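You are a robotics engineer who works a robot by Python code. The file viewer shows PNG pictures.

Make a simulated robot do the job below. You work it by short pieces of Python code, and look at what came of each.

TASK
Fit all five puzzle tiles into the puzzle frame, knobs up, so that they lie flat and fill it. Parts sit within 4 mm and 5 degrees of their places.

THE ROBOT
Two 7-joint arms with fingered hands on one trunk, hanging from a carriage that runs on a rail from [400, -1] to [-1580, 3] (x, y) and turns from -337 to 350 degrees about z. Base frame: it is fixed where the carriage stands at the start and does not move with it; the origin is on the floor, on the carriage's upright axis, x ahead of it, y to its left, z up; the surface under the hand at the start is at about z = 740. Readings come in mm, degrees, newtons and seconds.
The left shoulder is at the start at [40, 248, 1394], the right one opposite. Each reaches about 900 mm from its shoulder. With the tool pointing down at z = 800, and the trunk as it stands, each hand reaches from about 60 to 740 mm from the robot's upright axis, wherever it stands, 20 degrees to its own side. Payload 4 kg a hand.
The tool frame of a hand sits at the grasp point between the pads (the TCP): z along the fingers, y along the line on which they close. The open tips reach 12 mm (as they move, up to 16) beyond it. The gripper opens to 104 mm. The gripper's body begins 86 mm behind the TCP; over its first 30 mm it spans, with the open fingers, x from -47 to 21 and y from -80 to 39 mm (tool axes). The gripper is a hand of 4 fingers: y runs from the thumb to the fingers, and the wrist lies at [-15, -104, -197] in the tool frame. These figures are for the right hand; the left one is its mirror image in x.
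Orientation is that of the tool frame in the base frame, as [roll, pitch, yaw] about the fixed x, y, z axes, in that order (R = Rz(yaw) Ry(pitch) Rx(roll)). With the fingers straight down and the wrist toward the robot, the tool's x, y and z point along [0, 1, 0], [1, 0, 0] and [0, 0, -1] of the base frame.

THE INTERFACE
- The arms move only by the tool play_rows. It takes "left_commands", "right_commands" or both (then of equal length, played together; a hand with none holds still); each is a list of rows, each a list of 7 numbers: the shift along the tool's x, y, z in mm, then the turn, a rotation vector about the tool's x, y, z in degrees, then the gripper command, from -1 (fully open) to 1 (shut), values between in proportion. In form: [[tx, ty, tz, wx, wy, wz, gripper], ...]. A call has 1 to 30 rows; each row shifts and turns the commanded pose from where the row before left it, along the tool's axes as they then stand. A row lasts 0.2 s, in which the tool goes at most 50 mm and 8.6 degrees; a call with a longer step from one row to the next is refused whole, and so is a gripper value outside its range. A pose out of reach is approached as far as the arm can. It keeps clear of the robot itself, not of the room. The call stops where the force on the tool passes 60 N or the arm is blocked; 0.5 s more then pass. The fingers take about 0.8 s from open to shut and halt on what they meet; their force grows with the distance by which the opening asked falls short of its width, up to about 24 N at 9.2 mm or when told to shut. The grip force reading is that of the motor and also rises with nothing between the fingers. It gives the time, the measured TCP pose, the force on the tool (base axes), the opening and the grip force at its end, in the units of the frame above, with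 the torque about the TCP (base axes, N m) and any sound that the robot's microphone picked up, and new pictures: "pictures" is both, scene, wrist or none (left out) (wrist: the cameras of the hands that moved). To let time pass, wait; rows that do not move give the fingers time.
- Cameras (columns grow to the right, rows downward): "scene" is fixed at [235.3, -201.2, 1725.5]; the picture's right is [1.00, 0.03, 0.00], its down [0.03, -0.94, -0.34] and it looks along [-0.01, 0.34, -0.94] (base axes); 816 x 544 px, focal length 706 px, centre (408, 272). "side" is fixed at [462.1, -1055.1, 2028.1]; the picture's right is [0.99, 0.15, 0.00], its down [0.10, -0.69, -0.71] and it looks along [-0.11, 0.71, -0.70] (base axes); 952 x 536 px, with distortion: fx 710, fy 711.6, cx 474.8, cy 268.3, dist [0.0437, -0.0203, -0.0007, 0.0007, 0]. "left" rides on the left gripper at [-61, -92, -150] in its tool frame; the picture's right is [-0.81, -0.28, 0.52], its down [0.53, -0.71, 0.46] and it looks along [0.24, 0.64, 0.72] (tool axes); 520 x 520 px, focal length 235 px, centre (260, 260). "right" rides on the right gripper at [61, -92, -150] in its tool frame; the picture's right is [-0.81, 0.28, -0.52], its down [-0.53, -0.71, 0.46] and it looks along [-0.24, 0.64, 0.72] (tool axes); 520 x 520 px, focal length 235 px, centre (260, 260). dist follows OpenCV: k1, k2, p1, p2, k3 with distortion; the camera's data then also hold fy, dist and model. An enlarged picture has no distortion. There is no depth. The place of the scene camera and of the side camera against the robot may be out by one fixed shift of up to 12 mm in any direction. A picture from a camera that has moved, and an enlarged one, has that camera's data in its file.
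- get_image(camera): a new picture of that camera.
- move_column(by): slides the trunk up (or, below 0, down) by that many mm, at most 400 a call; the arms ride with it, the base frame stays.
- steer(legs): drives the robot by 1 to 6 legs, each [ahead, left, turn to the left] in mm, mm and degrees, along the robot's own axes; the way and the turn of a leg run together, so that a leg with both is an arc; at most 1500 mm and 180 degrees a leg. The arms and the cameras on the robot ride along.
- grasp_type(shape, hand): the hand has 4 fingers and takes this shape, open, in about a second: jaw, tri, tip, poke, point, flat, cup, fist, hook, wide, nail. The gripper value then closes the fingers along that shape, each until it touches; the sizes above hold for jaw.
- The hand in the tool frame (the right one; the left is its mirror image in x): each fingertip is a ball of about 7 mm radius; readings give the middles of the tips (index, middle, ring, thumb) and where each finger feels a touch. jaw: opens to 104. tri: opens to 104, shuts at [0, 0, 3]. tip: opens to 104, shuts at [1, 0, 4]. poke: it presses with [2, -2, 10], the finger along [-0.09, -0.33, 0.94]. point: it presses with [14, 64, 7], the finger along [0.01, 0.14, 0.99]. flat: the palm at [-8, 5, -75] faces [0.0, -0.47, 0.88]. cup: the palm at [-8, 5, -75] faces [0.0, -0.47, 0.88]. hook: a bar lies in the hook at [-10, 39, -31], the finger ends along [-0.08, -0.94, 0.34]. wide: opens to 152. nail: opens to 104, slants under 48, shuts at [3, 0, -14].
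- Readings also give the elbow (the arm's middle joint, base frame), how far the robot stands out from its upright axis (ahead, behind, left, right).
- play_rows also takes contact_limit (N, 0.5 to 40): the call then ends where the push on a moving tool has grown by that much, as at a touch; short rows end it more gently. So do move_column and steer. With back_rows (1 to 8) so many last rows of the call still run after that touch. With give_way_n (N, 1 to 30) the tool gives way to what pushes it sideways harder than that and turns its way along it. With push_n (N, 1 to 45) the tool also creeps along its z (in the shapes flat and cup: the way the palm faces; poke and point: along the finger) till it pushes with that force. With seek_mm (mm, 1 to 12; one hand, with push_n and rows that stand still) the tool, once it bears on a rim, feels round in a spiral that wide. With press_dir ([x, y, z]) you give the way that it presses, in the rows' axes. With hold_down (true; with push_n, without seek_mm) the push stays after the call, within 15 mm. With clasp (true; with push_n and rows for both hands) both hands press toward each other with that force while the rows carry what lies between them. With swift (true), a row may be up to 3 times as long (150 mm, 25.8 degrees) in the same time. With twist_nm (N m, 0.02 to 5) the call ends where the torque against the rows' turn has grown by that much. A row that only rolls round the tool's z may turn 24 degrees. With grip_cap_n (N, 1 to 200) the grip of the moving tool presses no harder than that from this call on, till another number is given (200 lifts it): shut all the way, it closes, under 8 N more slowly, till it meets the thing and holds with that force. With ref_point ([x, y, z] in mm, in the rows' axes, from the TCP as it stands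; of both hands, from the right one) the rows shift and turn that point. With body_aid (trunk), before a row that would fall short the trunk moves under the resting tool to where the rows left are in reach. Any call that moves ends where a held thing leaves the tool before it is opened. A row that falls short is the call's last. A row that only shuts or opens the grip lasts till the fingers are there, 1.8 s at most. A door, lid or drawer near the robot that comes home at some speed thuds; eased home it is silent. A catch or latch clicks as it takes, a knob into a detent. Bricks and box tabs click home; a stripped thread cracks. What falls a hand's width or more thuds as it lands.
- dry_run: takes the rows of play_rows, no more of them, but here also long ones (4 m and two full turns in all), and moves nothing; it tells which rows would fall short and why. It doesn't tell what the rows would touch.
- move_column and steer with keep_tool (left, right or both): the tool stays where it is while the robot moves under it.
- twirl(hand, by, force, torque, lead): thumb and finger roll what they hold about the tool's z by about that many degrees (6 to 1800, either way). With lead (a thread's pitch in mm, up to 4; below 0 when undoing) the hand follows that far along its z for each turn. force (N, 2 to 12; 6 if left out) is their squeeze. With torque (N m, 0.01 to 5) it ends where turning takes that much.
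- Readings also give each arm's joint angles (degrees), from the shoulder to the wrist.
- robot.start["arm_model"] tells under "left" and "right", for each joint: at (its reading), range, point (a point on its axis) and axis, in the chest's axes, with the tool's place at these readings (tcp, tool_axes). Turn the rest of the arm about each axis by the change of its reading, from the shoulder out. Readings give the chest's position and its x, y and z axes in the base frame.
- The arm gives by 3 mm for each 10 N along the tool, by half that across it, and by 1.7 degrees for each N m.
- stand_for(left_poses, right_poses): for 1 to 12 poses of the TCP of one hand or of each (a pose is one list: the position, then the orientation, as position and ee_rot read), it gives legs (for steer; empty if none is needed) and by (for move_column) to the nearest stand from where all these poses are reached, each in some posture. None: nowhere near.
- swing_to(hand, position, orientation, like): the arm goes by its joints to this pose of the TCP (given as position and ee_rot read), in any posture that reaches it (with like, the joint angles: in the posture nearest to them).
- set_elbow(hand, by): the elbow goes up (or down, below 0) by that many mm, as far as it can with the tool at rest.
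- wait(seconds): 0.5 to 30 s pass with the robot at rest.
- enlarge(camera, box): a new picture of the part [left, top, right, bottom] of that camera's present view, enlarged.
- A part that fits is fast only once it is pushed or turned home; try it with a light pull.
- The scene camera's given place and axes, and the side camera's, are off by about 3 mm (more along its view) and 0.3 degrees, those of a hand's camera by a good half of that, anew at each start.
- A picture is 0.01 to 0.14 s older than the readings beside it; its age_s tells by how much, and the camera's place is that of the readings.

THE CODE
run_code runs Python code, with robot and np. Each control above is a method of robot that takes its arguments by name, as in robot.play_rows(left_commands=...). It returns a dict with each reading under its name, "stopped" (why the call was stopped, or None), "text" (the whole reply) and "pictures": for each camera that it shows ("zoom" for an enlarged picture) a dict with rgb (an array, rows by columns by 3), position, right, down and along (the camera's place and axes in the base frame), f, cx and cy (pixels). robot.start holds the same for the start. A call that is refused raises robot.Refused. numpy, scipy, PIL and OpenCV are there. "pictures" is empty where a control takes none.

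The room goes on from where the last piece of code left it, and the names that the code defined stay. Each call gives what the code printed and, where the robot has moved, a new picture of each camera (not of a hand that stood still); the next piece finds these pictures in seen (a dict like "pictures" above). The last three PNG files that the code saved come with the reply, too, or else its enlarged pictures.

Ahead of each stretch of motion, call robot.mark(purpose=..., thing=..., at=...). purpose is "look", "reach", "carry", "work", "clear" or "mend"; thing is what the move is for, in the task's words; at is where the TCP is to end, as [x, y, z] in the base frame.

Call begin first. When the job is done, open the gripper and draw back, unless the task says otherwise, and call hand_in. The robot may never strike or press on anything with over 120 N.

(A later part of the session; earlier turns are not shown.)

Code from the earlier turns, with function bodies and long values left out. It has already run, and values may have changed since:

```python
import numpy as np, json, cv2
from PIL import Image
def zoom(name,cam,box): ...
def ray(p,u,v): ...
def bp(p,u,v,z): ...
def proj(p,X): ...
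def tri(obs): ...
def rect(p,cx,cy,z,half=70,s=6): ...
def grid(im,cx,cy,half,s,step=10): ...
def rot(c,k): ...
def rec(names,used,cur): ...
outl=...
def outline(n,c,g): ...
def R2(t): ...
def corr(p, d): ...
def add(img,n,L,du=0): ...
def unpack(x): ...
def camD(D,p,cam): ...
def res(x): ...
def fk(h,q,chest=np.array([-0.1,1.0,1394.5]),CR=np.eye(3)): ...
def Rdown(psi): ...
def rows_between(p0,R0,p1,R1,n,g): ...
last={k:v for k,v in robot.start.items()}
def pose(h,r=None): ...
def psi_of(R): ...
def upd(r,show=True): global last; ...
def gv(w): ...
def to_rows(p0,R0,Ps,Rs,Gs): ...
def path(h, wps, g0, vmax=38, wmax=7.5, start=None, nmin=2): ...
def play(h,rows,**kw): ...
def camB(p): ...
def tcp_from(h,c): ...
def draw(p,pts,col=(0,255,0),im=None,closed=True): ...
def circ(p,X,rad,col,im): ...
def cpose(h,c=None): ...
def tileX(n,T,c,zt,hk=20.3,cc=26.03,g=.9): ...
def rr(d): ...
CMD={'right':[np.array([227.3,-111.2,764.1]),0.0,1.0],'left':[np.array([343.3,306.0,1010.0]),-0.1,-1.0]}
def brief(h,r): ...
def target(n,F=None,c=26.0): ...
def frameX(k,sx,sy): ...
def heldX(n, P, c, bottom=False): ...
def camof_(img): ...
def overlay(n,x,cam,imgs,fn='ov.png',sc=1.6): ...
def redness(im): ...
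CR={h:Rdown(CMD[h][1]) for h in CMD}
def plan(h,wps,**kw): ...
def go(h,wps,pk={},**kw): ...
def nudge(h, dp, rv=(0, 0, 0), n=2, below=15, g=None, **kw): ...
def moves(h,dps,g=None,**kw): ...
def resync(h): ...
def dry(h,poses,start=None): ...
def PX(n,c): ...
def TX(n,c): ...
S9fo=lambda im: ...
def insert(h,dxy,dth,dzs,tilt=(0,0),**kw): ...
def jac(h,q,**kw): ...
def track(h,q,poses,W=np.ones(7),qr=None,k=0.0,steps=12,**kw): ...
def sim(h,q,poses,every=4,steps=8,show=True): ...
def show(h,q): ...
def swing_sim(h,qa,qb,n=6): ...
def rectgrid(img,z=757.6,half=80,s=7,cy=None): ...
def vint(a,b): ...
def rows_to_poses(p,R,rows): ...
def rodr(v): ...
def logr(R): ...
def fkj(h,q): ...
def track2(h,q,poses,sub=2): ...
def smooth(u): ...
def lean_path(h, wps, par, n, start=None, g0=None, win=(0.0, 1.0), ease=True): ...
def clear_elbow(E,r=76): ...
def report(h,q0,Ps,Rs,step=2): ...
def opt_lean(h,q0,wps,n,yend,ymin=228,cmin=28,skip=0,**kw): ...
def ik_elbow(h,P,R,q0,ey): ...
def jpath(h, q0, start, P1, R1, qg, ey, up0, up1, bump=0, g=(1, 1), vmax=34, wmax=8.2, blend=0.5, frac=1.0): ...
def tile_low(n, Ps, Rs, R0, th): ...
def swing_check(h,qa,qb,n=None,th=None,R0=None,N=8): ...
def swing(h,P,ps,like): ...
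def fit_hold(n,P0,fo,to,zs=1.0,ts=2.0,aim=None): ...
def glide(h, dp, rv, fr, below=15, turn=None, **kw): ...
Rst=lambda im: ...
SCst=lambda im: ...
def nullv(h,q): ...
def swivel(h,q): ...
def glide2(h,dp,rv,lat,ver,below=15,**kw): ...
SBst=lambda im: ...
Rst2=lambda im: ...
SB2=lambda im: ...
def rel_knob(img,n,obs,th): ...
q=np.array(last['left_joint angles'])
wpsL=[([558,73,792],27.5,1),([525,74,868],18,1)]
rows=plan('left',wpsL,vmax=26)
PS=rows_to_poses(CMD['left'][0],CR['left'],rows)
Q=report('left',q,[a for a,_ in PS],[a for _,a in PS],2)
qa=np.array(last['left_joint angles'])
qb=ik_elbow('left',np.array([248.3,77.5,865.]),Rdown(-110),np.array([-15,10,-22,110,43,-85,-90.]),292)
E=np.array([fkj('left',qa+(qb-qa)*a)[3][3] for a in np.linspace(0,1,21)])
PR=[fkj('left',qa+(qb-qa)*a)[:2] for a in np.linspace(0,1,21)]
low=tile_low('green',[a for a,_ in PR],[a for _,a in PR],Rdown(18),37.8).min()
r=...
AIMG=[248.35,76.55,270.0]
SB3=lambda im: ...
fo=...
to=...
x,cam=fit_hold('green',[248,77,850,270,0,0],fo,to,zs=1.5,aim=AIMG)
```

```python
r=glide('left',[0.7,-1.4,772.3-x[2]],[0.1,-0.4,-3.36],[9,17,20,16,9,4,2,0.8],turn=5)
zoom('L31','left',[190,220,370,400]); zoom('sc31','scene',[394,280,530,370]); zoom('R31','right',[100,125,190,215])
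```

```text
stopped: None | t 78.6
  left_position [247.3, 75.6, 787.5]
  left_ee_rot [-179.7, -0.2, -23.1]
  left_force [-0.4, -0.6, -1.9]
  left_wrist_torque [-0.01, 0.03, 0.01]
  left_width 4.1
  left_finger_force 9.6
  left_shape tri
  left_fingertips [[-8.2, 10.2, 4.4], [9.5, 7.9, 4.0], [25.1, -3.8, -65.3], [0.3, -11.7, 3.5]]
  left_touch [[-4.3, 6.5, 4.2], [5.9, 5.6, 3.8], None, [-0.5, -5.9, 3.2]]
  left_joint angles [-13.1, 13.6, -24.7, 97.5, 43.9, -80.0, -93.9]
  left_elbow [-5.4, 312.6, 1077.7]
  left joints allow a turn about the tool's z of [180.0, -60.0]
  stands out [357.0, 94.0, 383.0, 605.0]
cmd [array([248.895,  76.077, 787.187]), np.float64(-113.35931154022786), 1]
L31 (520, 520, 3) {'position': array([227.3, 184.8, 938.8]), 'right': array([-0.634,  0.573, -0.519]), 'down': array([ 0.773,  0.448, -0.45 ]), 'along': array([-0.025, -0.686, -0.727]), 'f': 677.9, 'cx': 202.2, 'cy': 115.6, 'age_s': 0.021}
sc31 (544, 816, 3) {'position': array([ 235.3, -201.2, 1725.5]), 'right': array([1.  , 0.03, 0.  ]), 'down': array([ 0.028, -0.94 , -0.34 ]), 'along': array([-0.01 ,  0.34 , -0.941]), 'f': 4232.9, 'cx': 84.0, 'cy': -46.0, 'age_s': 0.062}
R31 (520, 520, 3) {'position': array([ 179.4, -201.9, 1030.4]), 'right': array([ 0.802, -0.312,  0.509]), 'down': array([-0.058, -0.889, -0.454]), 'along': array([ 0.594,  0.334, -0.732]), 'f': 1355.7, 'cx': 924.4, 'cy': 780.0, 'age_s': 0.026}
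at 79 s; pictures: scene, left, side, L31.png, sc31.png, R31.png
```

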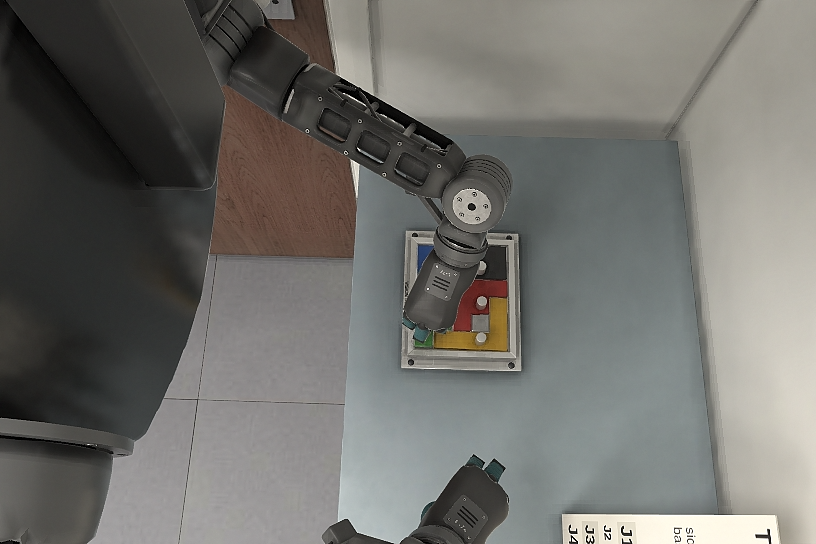

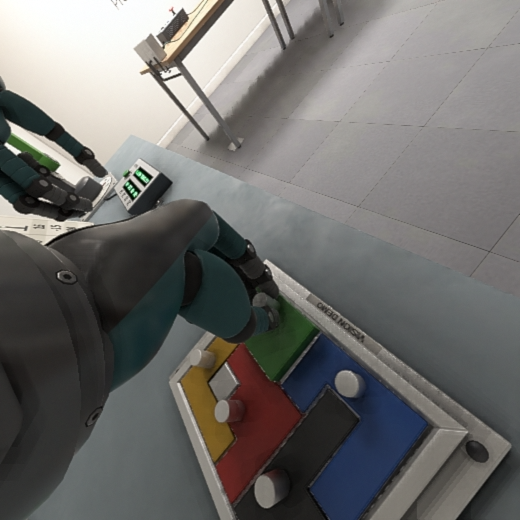

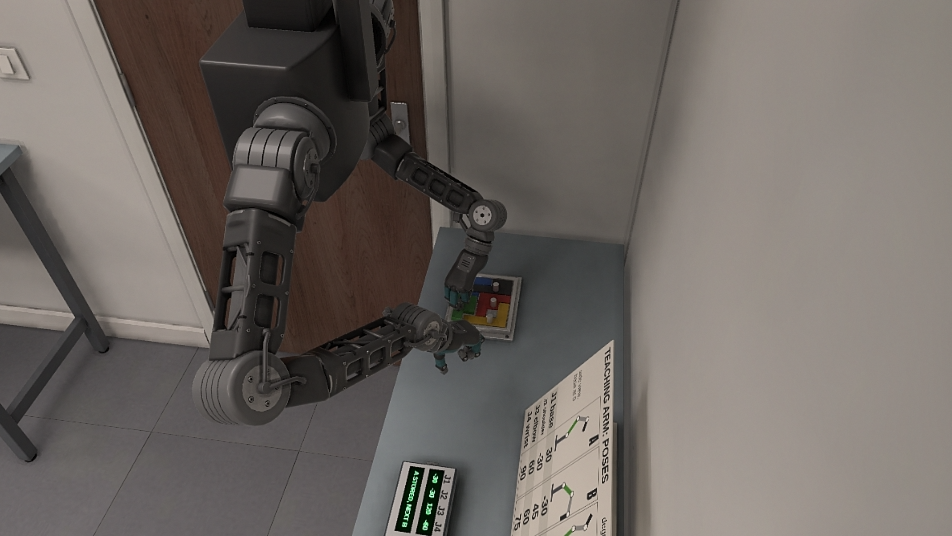

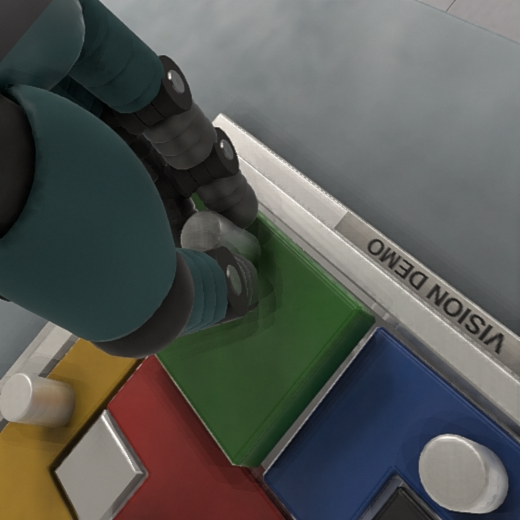

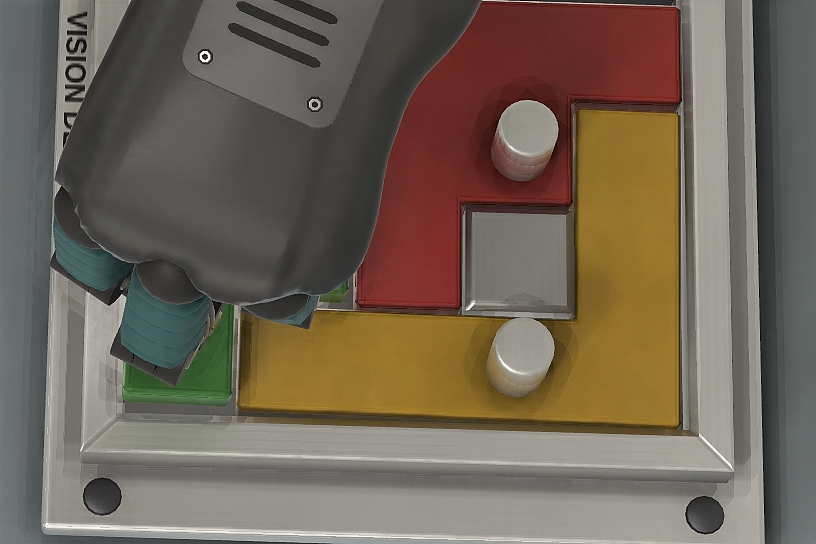

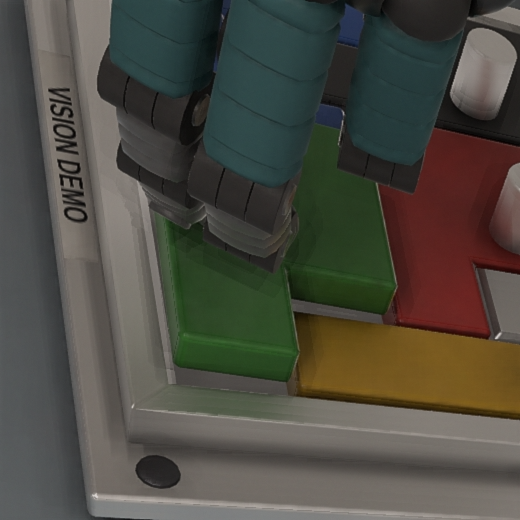

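```python
fo=[('L31',PX('yellow','k'),(14,399)),('L31',PX('blue','k'),(452,473)),('L31',PX('blue',(0,3)),(380,327)),('L31',PX('blue',(0,1)),(264,479)),('L31',PX('red',(0,0)),(152,354)),('L31',PX('red',(1,0)),(106,407)),('L31',PX('yellow',(3,1)),(50,470))]+SB2('sc31')+[('sc31',PX('yellow',(0,0)),(237,410)),
('R31',frameX('s',-1,-1),(158,471)),('R31',frameX('o',-1,-1),(132,409)),('R31',PX('black','k'),(492,45)),('R31',PX('red',(0,0)),(397,323)),('R31',PX('red',(1,1)),(474,262)),('R31',PX('yellow',(0,0)),(299,390))]
to=[('L31',(0,0),0,(364,305)),('L31',(0,2),0,(234,465)),('L31','k',0,(203,232)),('L31',(0,0),1,(375,317)),('L31',(0,2),1,(254,468)),
('sc31',(3,0),0,(123,390)),('sc31',(3,1),0,(232,394)),('sc31',(2,2),0,(349,287)),('sc31',(3,0),1,(123,402)),('sc31',(3,1),1,(230,405)),
('R31',(3,0),0,(180,335)),('R31',(3,1),0,(298,349)),('R31',(2,1),0,(287,266)),('R31',(2,2),0,(397,286)),('R31',(3,0),1,(173,364)),('R31',(3,1),1,(288,381)),('R31',(2,2),1,(387,316))]
x,cam=fit_hold('green',[248,77,772.3,270,0,0],fo,to,zs=1.0,aim=AIMG)
print([heldX('green',x[:6],c,True).round(1) for c in outl['green']])
print([PX('yellow',c).round(1) for c in outl['yellow']])
overlay('green',x,cam,['L31','R31'],fn='ov3.png')
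```

```text
tile [247.869  77.052 772.29  269.105   1.101   0.812] +- [0.156 0.179 0.332 0.235 0.641 0.552]
cam [ 1.591  1.038  0.112  0.003  0.115  0.077  0.014 -0.033  0.     0.     1.152 -1.78   0.479  0.046  0.062  0.008]
res static [ 2.2 -1.   0.9 -0.  -0.5  0.2 -1.7 -0.6  2.3 -5.8 -0.4  1.5 -1.4 -0.   0.3 -0.7  0.1 -0.5 -0.1  0.3 -0.1  0.   1.8 -2.7 -0.7  2.   0.1 -0.5 -0.1  1.   2.
  0.6 -2.   0.4  0.6 -2. ]
res tile [-1.8  2.3 -0.2 -0.1 -1.   0.3  1.8  1.4  1.4  0.1  1.   0.3 -1.4  1.  -1.8  2.2  0.3 -0.2 -1.5  1.   0.6 -1.3  0.5  0.4 -2.4 -2.2 -0.4 -2.4  1.   2.4  1.
  0.8 -1.  -1.1]
to go: dx,dy,dth [ 0.481 -0.502  0.895]
[array([236.2, 115.6, 761.6]), array([235. ,  39.3, 760.1]), array([259.2,  38.9, 759.8]), array([259.6,  65. , 760.3]), array([285.7,  64.6, 759.9]), array([286.4, 114.8, 760.9])]
[array([261.8,  39.4, 757.7]), array([364.2,  37.8, 757.7]), array([365.3, 114.1, 757.7]), array([341.1, 114.5, 757.7]), array([340.3,  62.4, 757.7]), array([262.2,  63.6, 757.7])]
at 79 s; pictures: ov3.png
```

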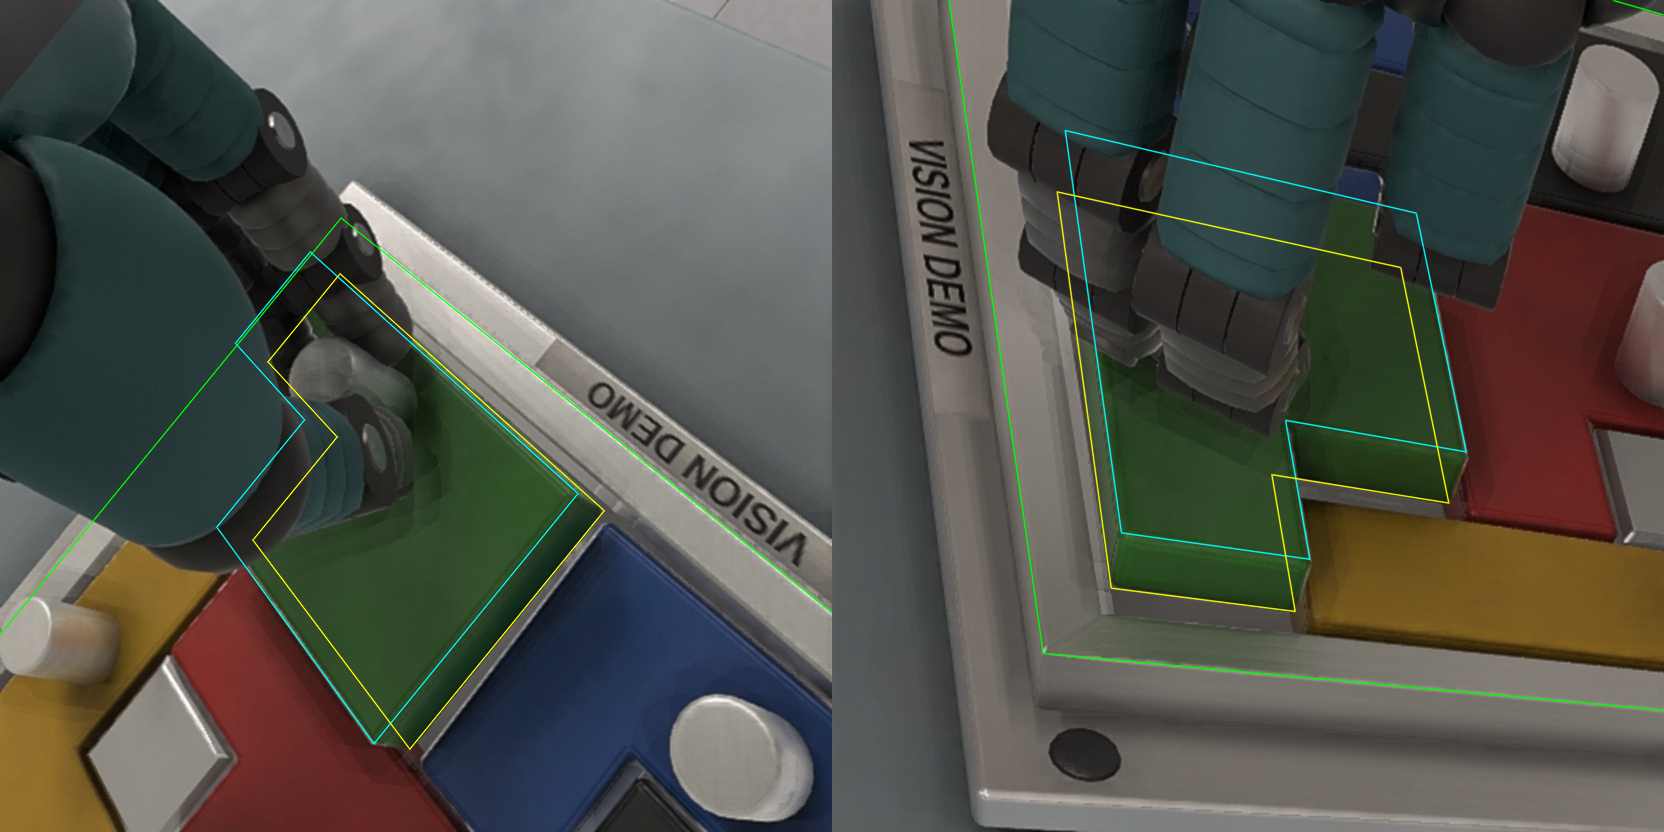

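```python
r=glide('left',[0.55,-0.7,-14.8],[-0.6,-0.4,0.85],[0.2,0.6,1.2,1.6,2,2.6,2.8,2.4,1.4],turn=2,contact_limit=3)
zoom('L32','left',[190,220,370,400]); zoom('sc32','scene',[394,280,530,370]); zoom('R32','right',[100,125,190,215])
```

```text
stopped: None | t 80.6
  left_position [248.7, 75.5, 774.2]
  left_ee_rot [180.0, -0.8, -22.6]
  left_force [-1.0, 0.4, -0.1]
  left_wrist_torque [0.0, 0.01, 0.02]
  left_width 4.8
  left_finger_force 9.6
  left_shape tri
  left_fingertips [[-9.4, 8.3, 4.1], [9.5, 7.9, 4.0], [25.1, -3.8, -65.3], [0.3, -11.7, 3.5]]
  left_touch [[-6.2, 5.3, 3.7], [4.6, 5.0, 3.4], None, [-0.5, -5.8, 3.0]]
  left_joint angles [-12.9, 13.3, -24.7, 94.8, 44.4, -77.5, -95.7]
  left_elbow [-3.0, 308.0, 1077.8]
  left joints allow a turn about the tool's z of [180.0, -60.0]
  stands out [353.0, 94.0, 382.0, 605.0]
cmd [array([249.339,  75.533, 772.386]), np.float64(-112.50885566152884), 1]
L32 (520, 520, 3) {'position': array([226.4, 184.9, 921.7]), 'right': array([-0.633,  0.563, -0.53 ]), 'down': array([ 0.774,  0.45 , -0.446]), 'along': array([-0.013, -0.693, -0.721]), 'f': 677.9, 'cx': 202.2, 'cy': 115.6, 'age_s': 0.049}
sc32 (544, 816, 3) {'position': array([ 235.3, -201.2, 1725.5]), 'right': array([1.  , 0.03, 0.  ]), 'down': array([ 0.028, -0.94 , -0.34 ]), 'along': array([-0.01 ,  0.34 , -0.941]), 'f': 4232.9, 'cx': 84.0, 'cy': -46.0, 'age_s': 0.056}
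R32 (520, 520, 3) {'position': array([ 179.4, -201.6, 1030.4]), 'right': array([ 0.802, -0.312,  0.509]), 'down': array([-0.058, -0.889, -0.454]), 'along': array([ 0.594,  0.334, -0.732]), 'f': 1355.7, 'cx': 924.4, 'cy': 780.0, 'age_s': 0.02}
at 81 s; pictures: scene, left, side, L32.png, sc32.png, R32.png
```

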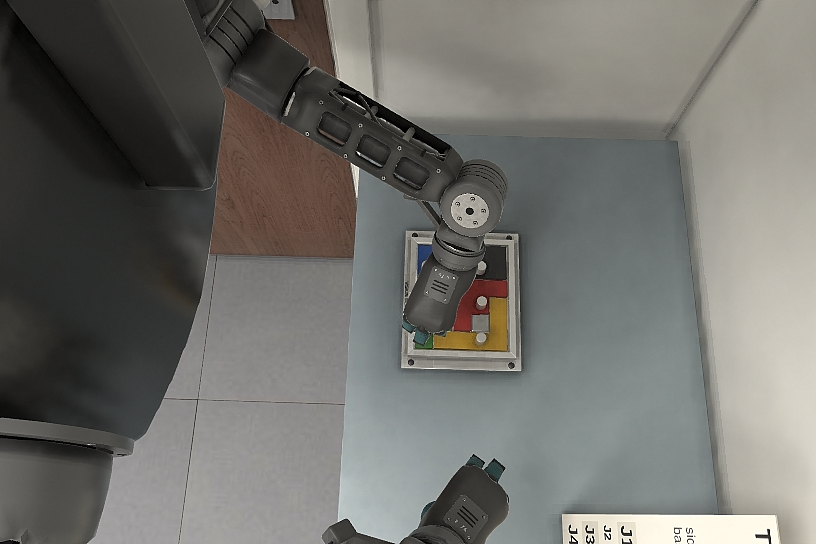

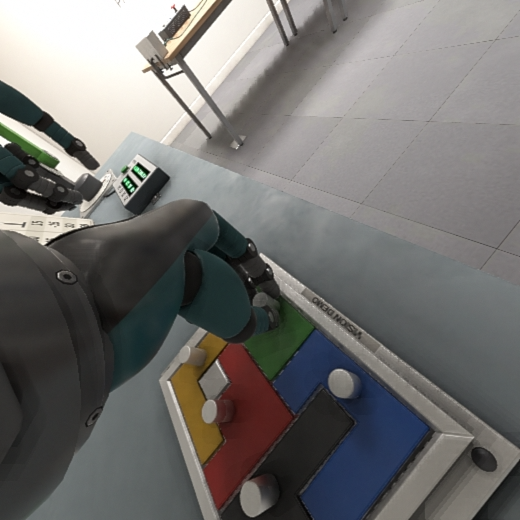

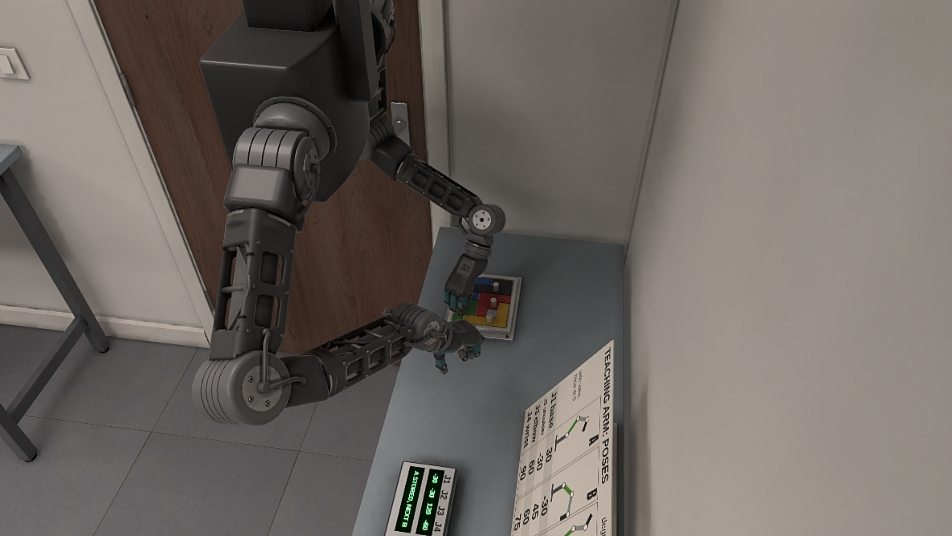

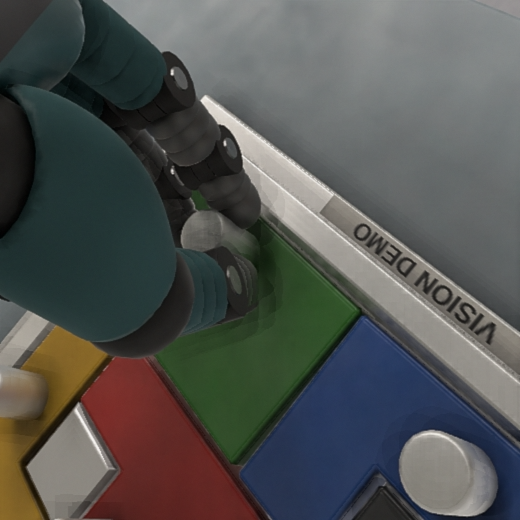

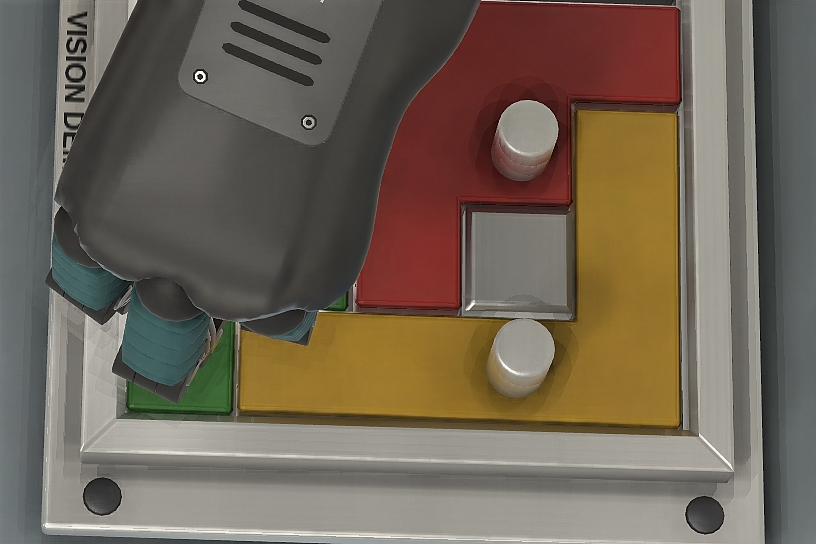

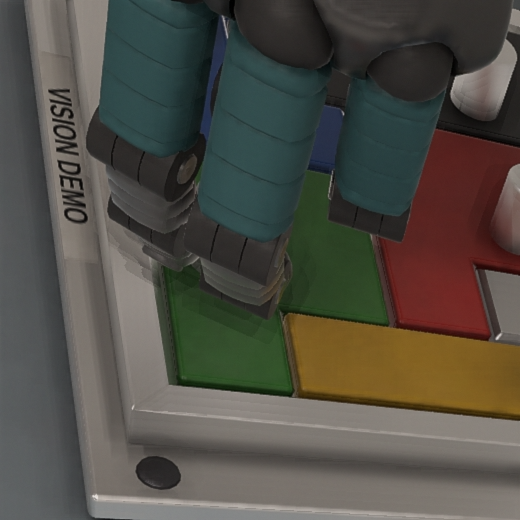

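```python
q=np.array(last['left_joint angles'])
wpsE=[([249.5,76.5,808],-111,gv(32)),([280,125,880],-90,gv(70)),([350,215,935],-55,-1)]
g0=CMD['left'][2]; CMD['left'][2]=gv(26); rows=plan('left',wpsE,vmax=30); CMD['left'][2]=g0
PS=rows_to_poses(CMD['left'][0],CR['left'],rows)
Q=report('left',q,[a for a,_ in PS],[a for _,a in PS],2)
_,E,_=track2('left',q,PS,3); txt=robot.dry_run(left_commands=rows)['text']; print(txt,E[:,1].max())
if E[:,1].max()<325 and txt.startswith('every'):
    robot.mark(purpose='clear',thing='green puzzle tile',at=[350,215,935])
    r=moves('left',[[0,0,0]],g=[gv(26)])
    rr_=[[0,0,0,0,0,0,float(a)] for a in np.linspace(gv(50),-1,len(rows)+1)[1:]]
    r=robot.play_rows(left_commands=rows,right_commands=rr_); upd(r)
    zoom('scF1','scene',[394,222,530,312]); zoom('scF2','scene',[394,280,530,370]); zoom('RF','right',[95,80,240,225])
```

```text
1 [249.  76. 784.] psi -112 tilt 1 elb [  -7.  313. 1078.] clr 19 wr [300. 168. 982.] [-13.  14. -24.  97.  44. -78. -94.]
3 [254.  84. 832.] psi -107 tilt 1 elb [ -23.  321. 1083.] clr 15 wr [ 296.  180. 1029.] [-17.  15. -21. 107.  44. -82. -87.]
5 [277. 120. 875.] psi -92 tilt 1 elb [ -44.  326. 1089.] clr 16 wr [ 294.  224. 1073.] [-21.  15. -13. 116.  45. -82. -76.]
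7 [301. 154. 905.] psi -78 tilt 0 elb [ -54.  323. 1091.] clr 20 wr [ 293.  260. 1102.] [-23.  14.  -5. 121.  44. -82. -68.]
9 [330. 191. 927.] psi -64 tilt 0 elb [ -53.  314. 1089.] clr 25 wr [ 297.  292. 1124.] [-22.  11.   2. 123.  43. -81. -59.]
11 [350. 215. 935.] psi -55 tilt 0 elb [ -47.  307. 1086.] clr 28 wr [ 302.  309. 1132.] [-21.  10.   6. 123.  41. -80. -54.]
every row is in reach
left fingertips at the last pose, as now bent (base frame): [[348.0, 202.0, 931.0], [362.0, 213.0, 931.0], [369.0, 232.0, 1001.0], [344.0, 224.0, 932.0]] 326.3861523325534
at 81 s; pictures: scene, side
```

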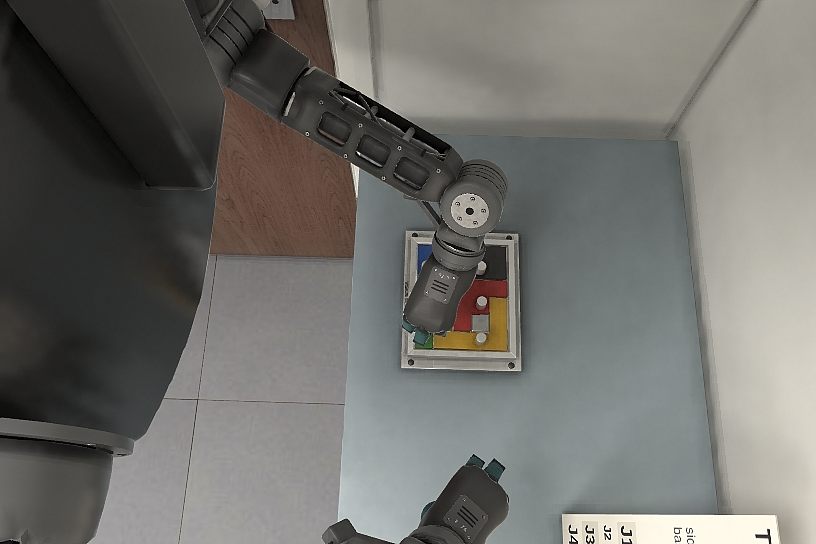

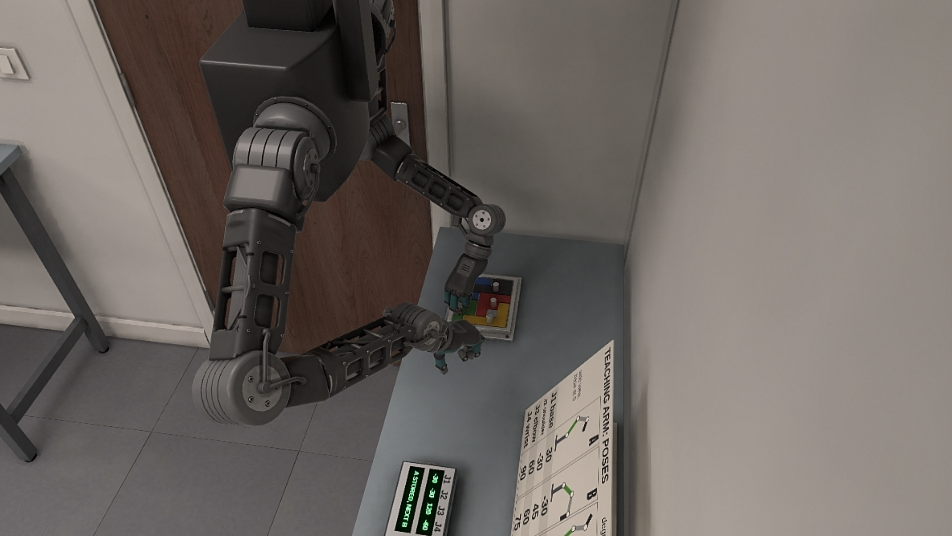

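```python
wpsE=[([249.5,76,808],-108,gv(32)),([305,108,868],-78,gv(70)),([405,200,925],-42,-1)]
g0=CMD['left'][2]; CMD['left'][2]=gv(26); rows=plan('left',wpsE,vmax=30); CMD['left'][2]=g0
PS=rows_to_poses(CMD['left'][0],CR['left'],rows)
Q=report('left',q,[a for a,_ in PS],[a for _,a in PS],2)
_,E,_=track2('left',q,PS,3); txt=robot.dry_run(left_commands=rows)['text']; print(txt,E[:,1].max())
if E[:,1].max()<320 and txt.startswith('every'):
    robot.mark(purpose='clear',thing='green puzzle tile',at=[405,200,925])
    r=moves('left',[[0,0,0]],g=[gv(26)])
    rr_=[[0,0,0,0,0,0,float(a)] for a in np.linspace(gv(50),-1,len(rows)+1)[1:]]
    r=robot.play_rows(left_commands=rows,right_commands=rr_); upd(r)
    zoom('scF1','scene',[394,222,530,312]); zoom('scF2','scene',[394,280,530,370]); zoom('RF','right',[95,80,240,225])
```

```text
1 [249.  76. 785.] psi -111 tilt 1 elb [  -9.  313. 1079.] clr 19 wr [299. 169. 983.] [-14.  13. -24.  97.  44. -78. -94.]
3 [255.  79. 826.] psi -102 tilt 1 elb [ -31.  314. 1083.] clr 21 wr [ 289.  179. 1023.] [-18.  13. -21. 107.  43. -79. -85.]
5 [285.  96. 854.] psi -87 tilt 1 elb [ -44.  304. 1084.] clr 30 wr [ 292.  201. 1051.] [-20.  11. -14. 112.  40. -77. -74.]
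7 [319. 119. 879.] psi -72 tilt 0 elb [ -47.  289. 1083.] clr 41 wr [ 300.  222. 1076.] [-21.   8.  -9. 116.  37. -76. -64.]
9 [357. 152. 902.] psi -58 tilt 0 elb [ -38.  276. 1079.] clr 51 wr [ 313.  248. 1099.] [-19.   5.  -3. 118.  33. -76. -54.]
11 [396. 191. 921.] psi -45 tilt 0 elb [ -18.  267. 1074.] clr 57 wr [ 332.  275. 1118.] [-16.   3.   3. 118.  30. -76. -46.]
12 [405. 200. 925.] psi -42 tilt 0 elb [ -12.  266. 1073.] clr 58 wr [ 337.  281. 1122.] [-15.   3.   4. 117.  29. -76. -44.]
every row is in reach
left fingertips at the last pose, as now bent (base frame): [[406.0, 187.0, 921.0], [417.0, 201.0, 921.0], [419.0, 221.0, 991.0], [397.0, 207.0, 922.0]] 314.8219382143146
stopped: None | t 82.1
  left_position [249.0, 75.4, 773.5]
  left_ee_rot [-179.9, -0.8, -22.6]
  left_force [0.6, -0.2, -0.3]
  left_mean force [-0.42, 0.28, 0.54]
  left_wrist_torque [-0.01, -0.02, -0.01]
  left_width 25.8
  left_finger_force 0.1
  left_shape tri
  left_fingertips [[-9.3, 19.4, 4.0], [8.7, 20.2, 3.9], [24.8, -7.4, -56.4], [0.0, -21.1, 3.0]]
  left_joint angles [-12.9, 13.2, -24.7, 94.6, 44.3, -77.3, -95.7]
  left_elbow [-3.0, 308.0, 1077.8]
  left joints allow a turn about the tool's z of [180.0, -60.0]
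  stands out [353.0, 94.0, 381.0, 605.0]
cmd [array([249.339,  75.533, 772.386]), np.float64(-112.50885566152884), 0.5]
time_s: 84.9
left_position: [406.2, 199.8, 925.1]
left_ee_rot: [-179.6, 0.0, 48.0]
left_force: [-0.2, -0.4, 0.3]
left_wrist_torque: [-0.02, -0.02, -0.03]
left_width: 97.9
left_finger_force: 0.1
left_shape: tri
left_fingertips: [[-8.8, 58.6, 3.2], [8.9, 59.1, 3.4], [24.4, -6.9, -55.3], [-0.7, -58.6, 2.0]]
left_joint angles: [-14.4, 11.8, -1.2, 117.1, 32.8, -71.9, -36.7]
left_elbow: [-6.8, 312.4, 1079.9]
right_position: [286.2, -170.7, 880.6]
right_ee_rot: [-179.7, -0.3, 139.7]
right_force: [0.0, -0.1, -0.7]
right_wrist_torque: [0.01, -0.04, -0.02]
right_width: 104.3
right_finger_force: 0.1
right_shape: tri
right_fingertips: [[9.3, 59.0, 2.6], [-8.4, 59.1, 3.8], [-25.5, -6.7, -54.3], [0.4, -60.3, 2.2]]
right_joint angles: [0.1, 63.6, -55.6, 124.4, 22.3, -33.2, 17.3]
right_elbow: [59.0, -528.0, 1226.7]
left joints allow a turn about the tool's z of: [200.0, -40.0]
right joints allow a turn about the tool's z of: [150.0, -250.0]
trunk travel left (down, up): [-516.0, 247.0]
robot x, y, heading: [-0.1, -1.9, 0.1]
stands out: [475.0, 94.0, 373.0, 605.0]
chest position: [0.1, -0.6, 1394.6]
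chest axes: [[1.0, 0.0, 0.0001], [0.0, 1.0, 0.0], [-0.0001, 0.0, 1.0]]
scF1 (544, 816, 3) {'position': array([ 235.3, -201.2, 1725.5]), 'right': array([1.  , 0.03, 0.  ]), 'down': array([ 0.028, -0.94 , -0.34 ]), 'along': array([-0.01 ,  0.34 , -0.941]), 'f': 4232.9, 'cx': 84.0, 'cy': 302.0, 'age_s': 0.087}
scF2 (544, 816, 3) {'position': array([ 235.3, -201.2, 1725.5]), 'right': array([1.  , 0.03, 0.  ]), 'down': array([ 0.028, -0.94 , -0.34 ]), 'along': array([-0.01 ,  0.34 , -0.941]), 'f': 4232.9, 'cx': 84.0, 'cy': -46.0, 'age_s': 0.085}
RF (520, 520, 3) {'position': array([ 179.5, -201.8, 1030.5]), 'right': array([ 0.802, -0.312,  0.509]), 'down': array([-0.058, -0.889, -0.454]), 'along': array([ 0.594,  0.334, -0.732]), 'f': 841.5, 'cx': 591.7, 'cy': 645.5, 'age_s': 0.025}
at 86 s; pictures: scene, right, left, side, scF1.png, scF2.png, RF.png
```

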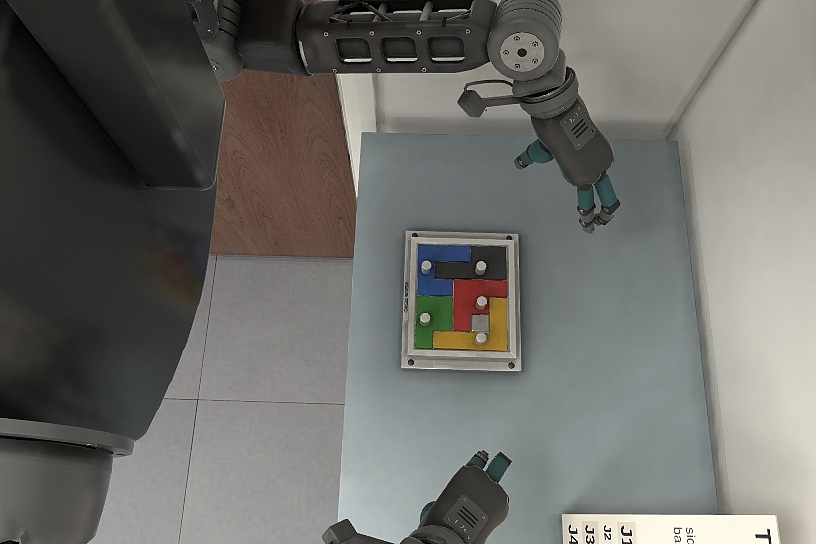

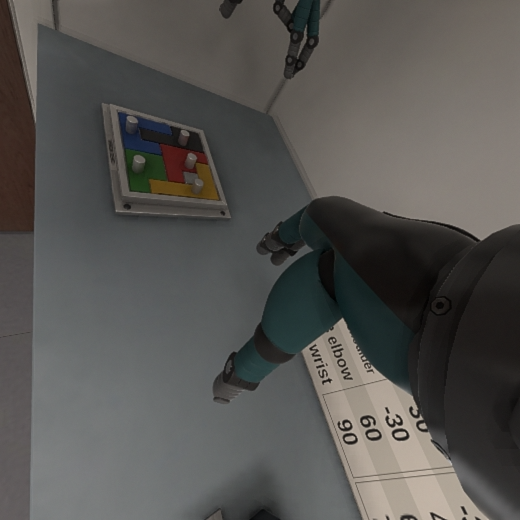

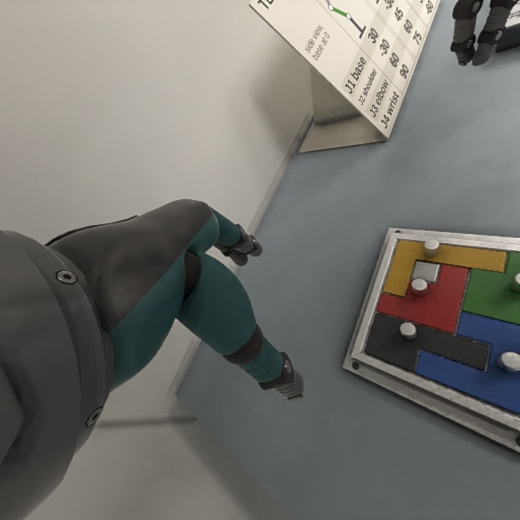

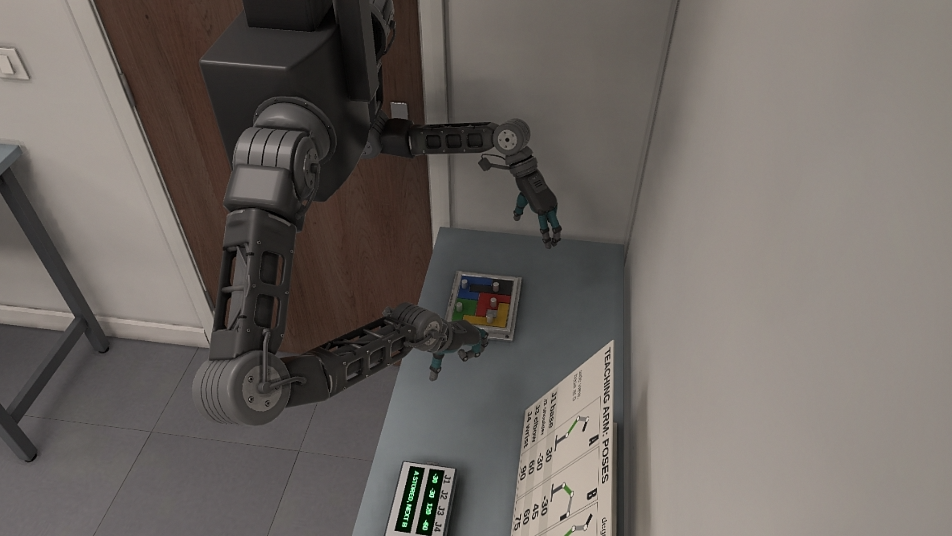

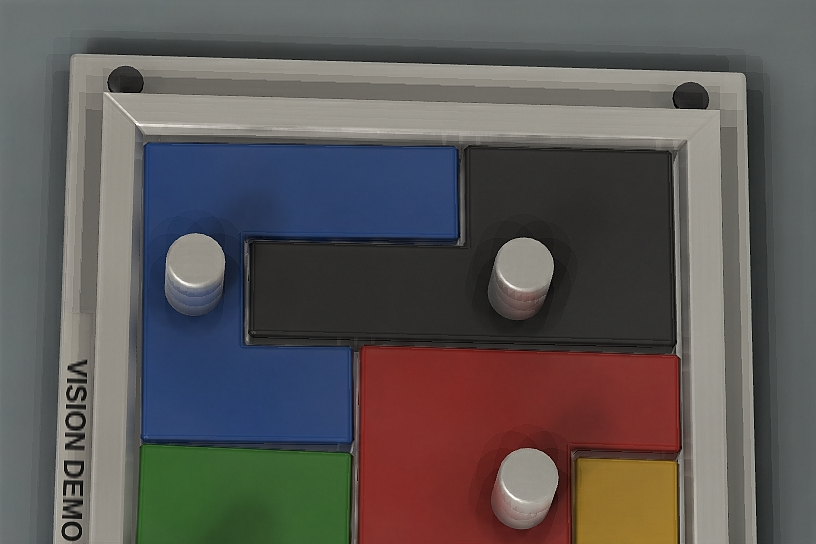

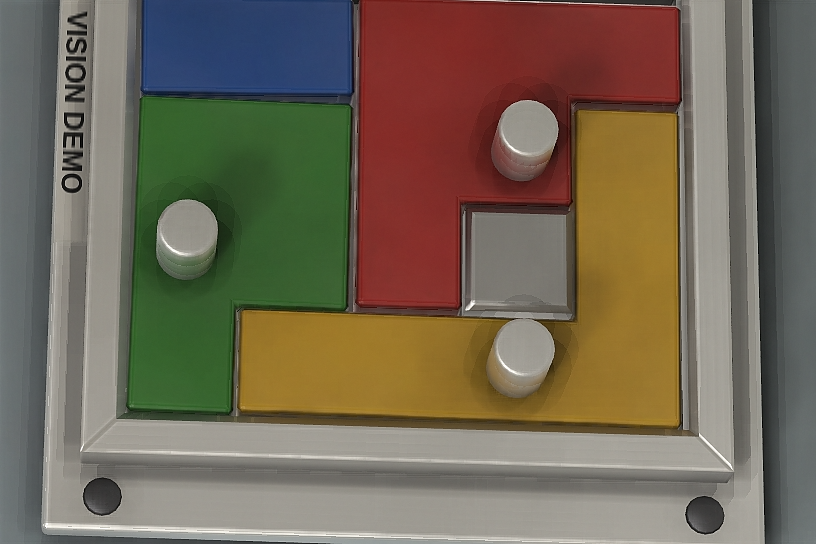

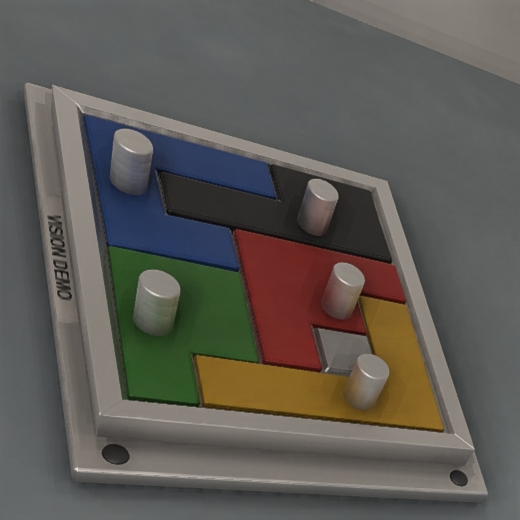

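```python
OB={'blue':([('scF1',c,0,uv) for c,uv in {(3,3):(144,143),(3,0):(460,148),(2,0):(460,238),(1,1):(354,346),(0,1):(353,442),(0,3):(141,439),'k':(196,259)}.items()]+[('RF','k',0,(132,140)),('RF',(3,3),0,(84,114))]),
'black':([('scF1',c,0,uv) for c,uv in {(4,1):(249,242),(4,2):(247,336),(2,0):(467,147),(0,0):(673,151),(0,2):(677,346),'k':(524,263)}.items()]+[('RF','k',0,(323,190))]),
'red':([('scF1',(0,3),0,(360,347)),('scF1',(3,3),0,(680,355)),('scF2',(3,2),0,(681,102)),('scF2',(0,0),0,(355,307)),('scF2',(1,0),0,(460,310)),('scF2','k',0,(529,126)),('RF','k',0,(347,274))]),
'yellow':([('scF2',c,0,uv) for c,uv in {(0,1):(241,309),(0,0):(238,412),(4,0):(681,428),(4,3):(679,112),(3,3):(577,110),'k':(523,344)}.items()]+[('RF','k',0,(373,365))]),
'green':([('scF2',c,0,uv) for c,uv in {(0,0):(141,96),(0,2):(352,104),(2,2):(348,310),(3,1):(232,414),(3,0):(127,411),'k':(187,226)}.items()]+[('RF','k',0,(158,283))])}
import io,contextlib
fo=SCst('scF1')[:2]+SB2('scF2')+[o for o in Rst('RF') if o[2] not in((133,140),(348,274),(236,231))]
for n,to in OB.items():
    t=target(n)
    with contextlib.redirect_stdout(io.StringIO()): x,_=fit_hold(n,[t[0],t[1],757.6,t[2],0,0],fo,to,zs=3,ts=1)
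    print(n,'off mm',round(float(np.hypot(*(x[:2]-t[:2]))),1),'turn deg',round((x[3]-t[2]+180)%360-180,1),'top z',round(x[2],1),'tilt',x[4:6].round(1))
a=robot.start['pictures']['side']['rgb']; b=robot.get_image(camera='side')['pictures']['side']['rgb']
Image.fromarray(np.hstack([a[80:,340:680],b[80:,340:680]])).save('before_after.png')
```

```text
blue off mm 1.6 turn deg 0.8 top z 758.8 tilt [-0.5 -0.4]
black off mm 0.4 turn deg 0.1 top z 758.5 tilt [-0.3 -0.7]
red off mm 0.7 turn deg -0.1 top z 758.1 tilt [-0.2 -0.8]
yellow off mm 1.5 turn deg -0.6 top z 758.8 tilt [-0.3 -0.8]
green off mm 1.4 turn deg -0.7 top z 758.6 tilt [-0.1 -0.6]
at 88 s; pictures: before_after.png
```

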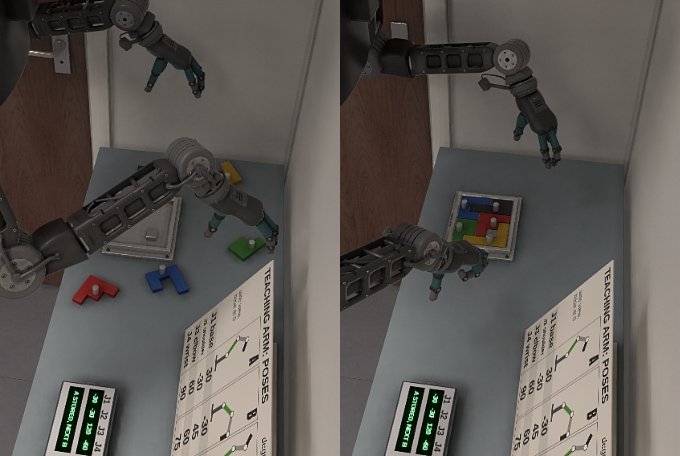

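Request:
hand_in()

```text
Handed in.
```

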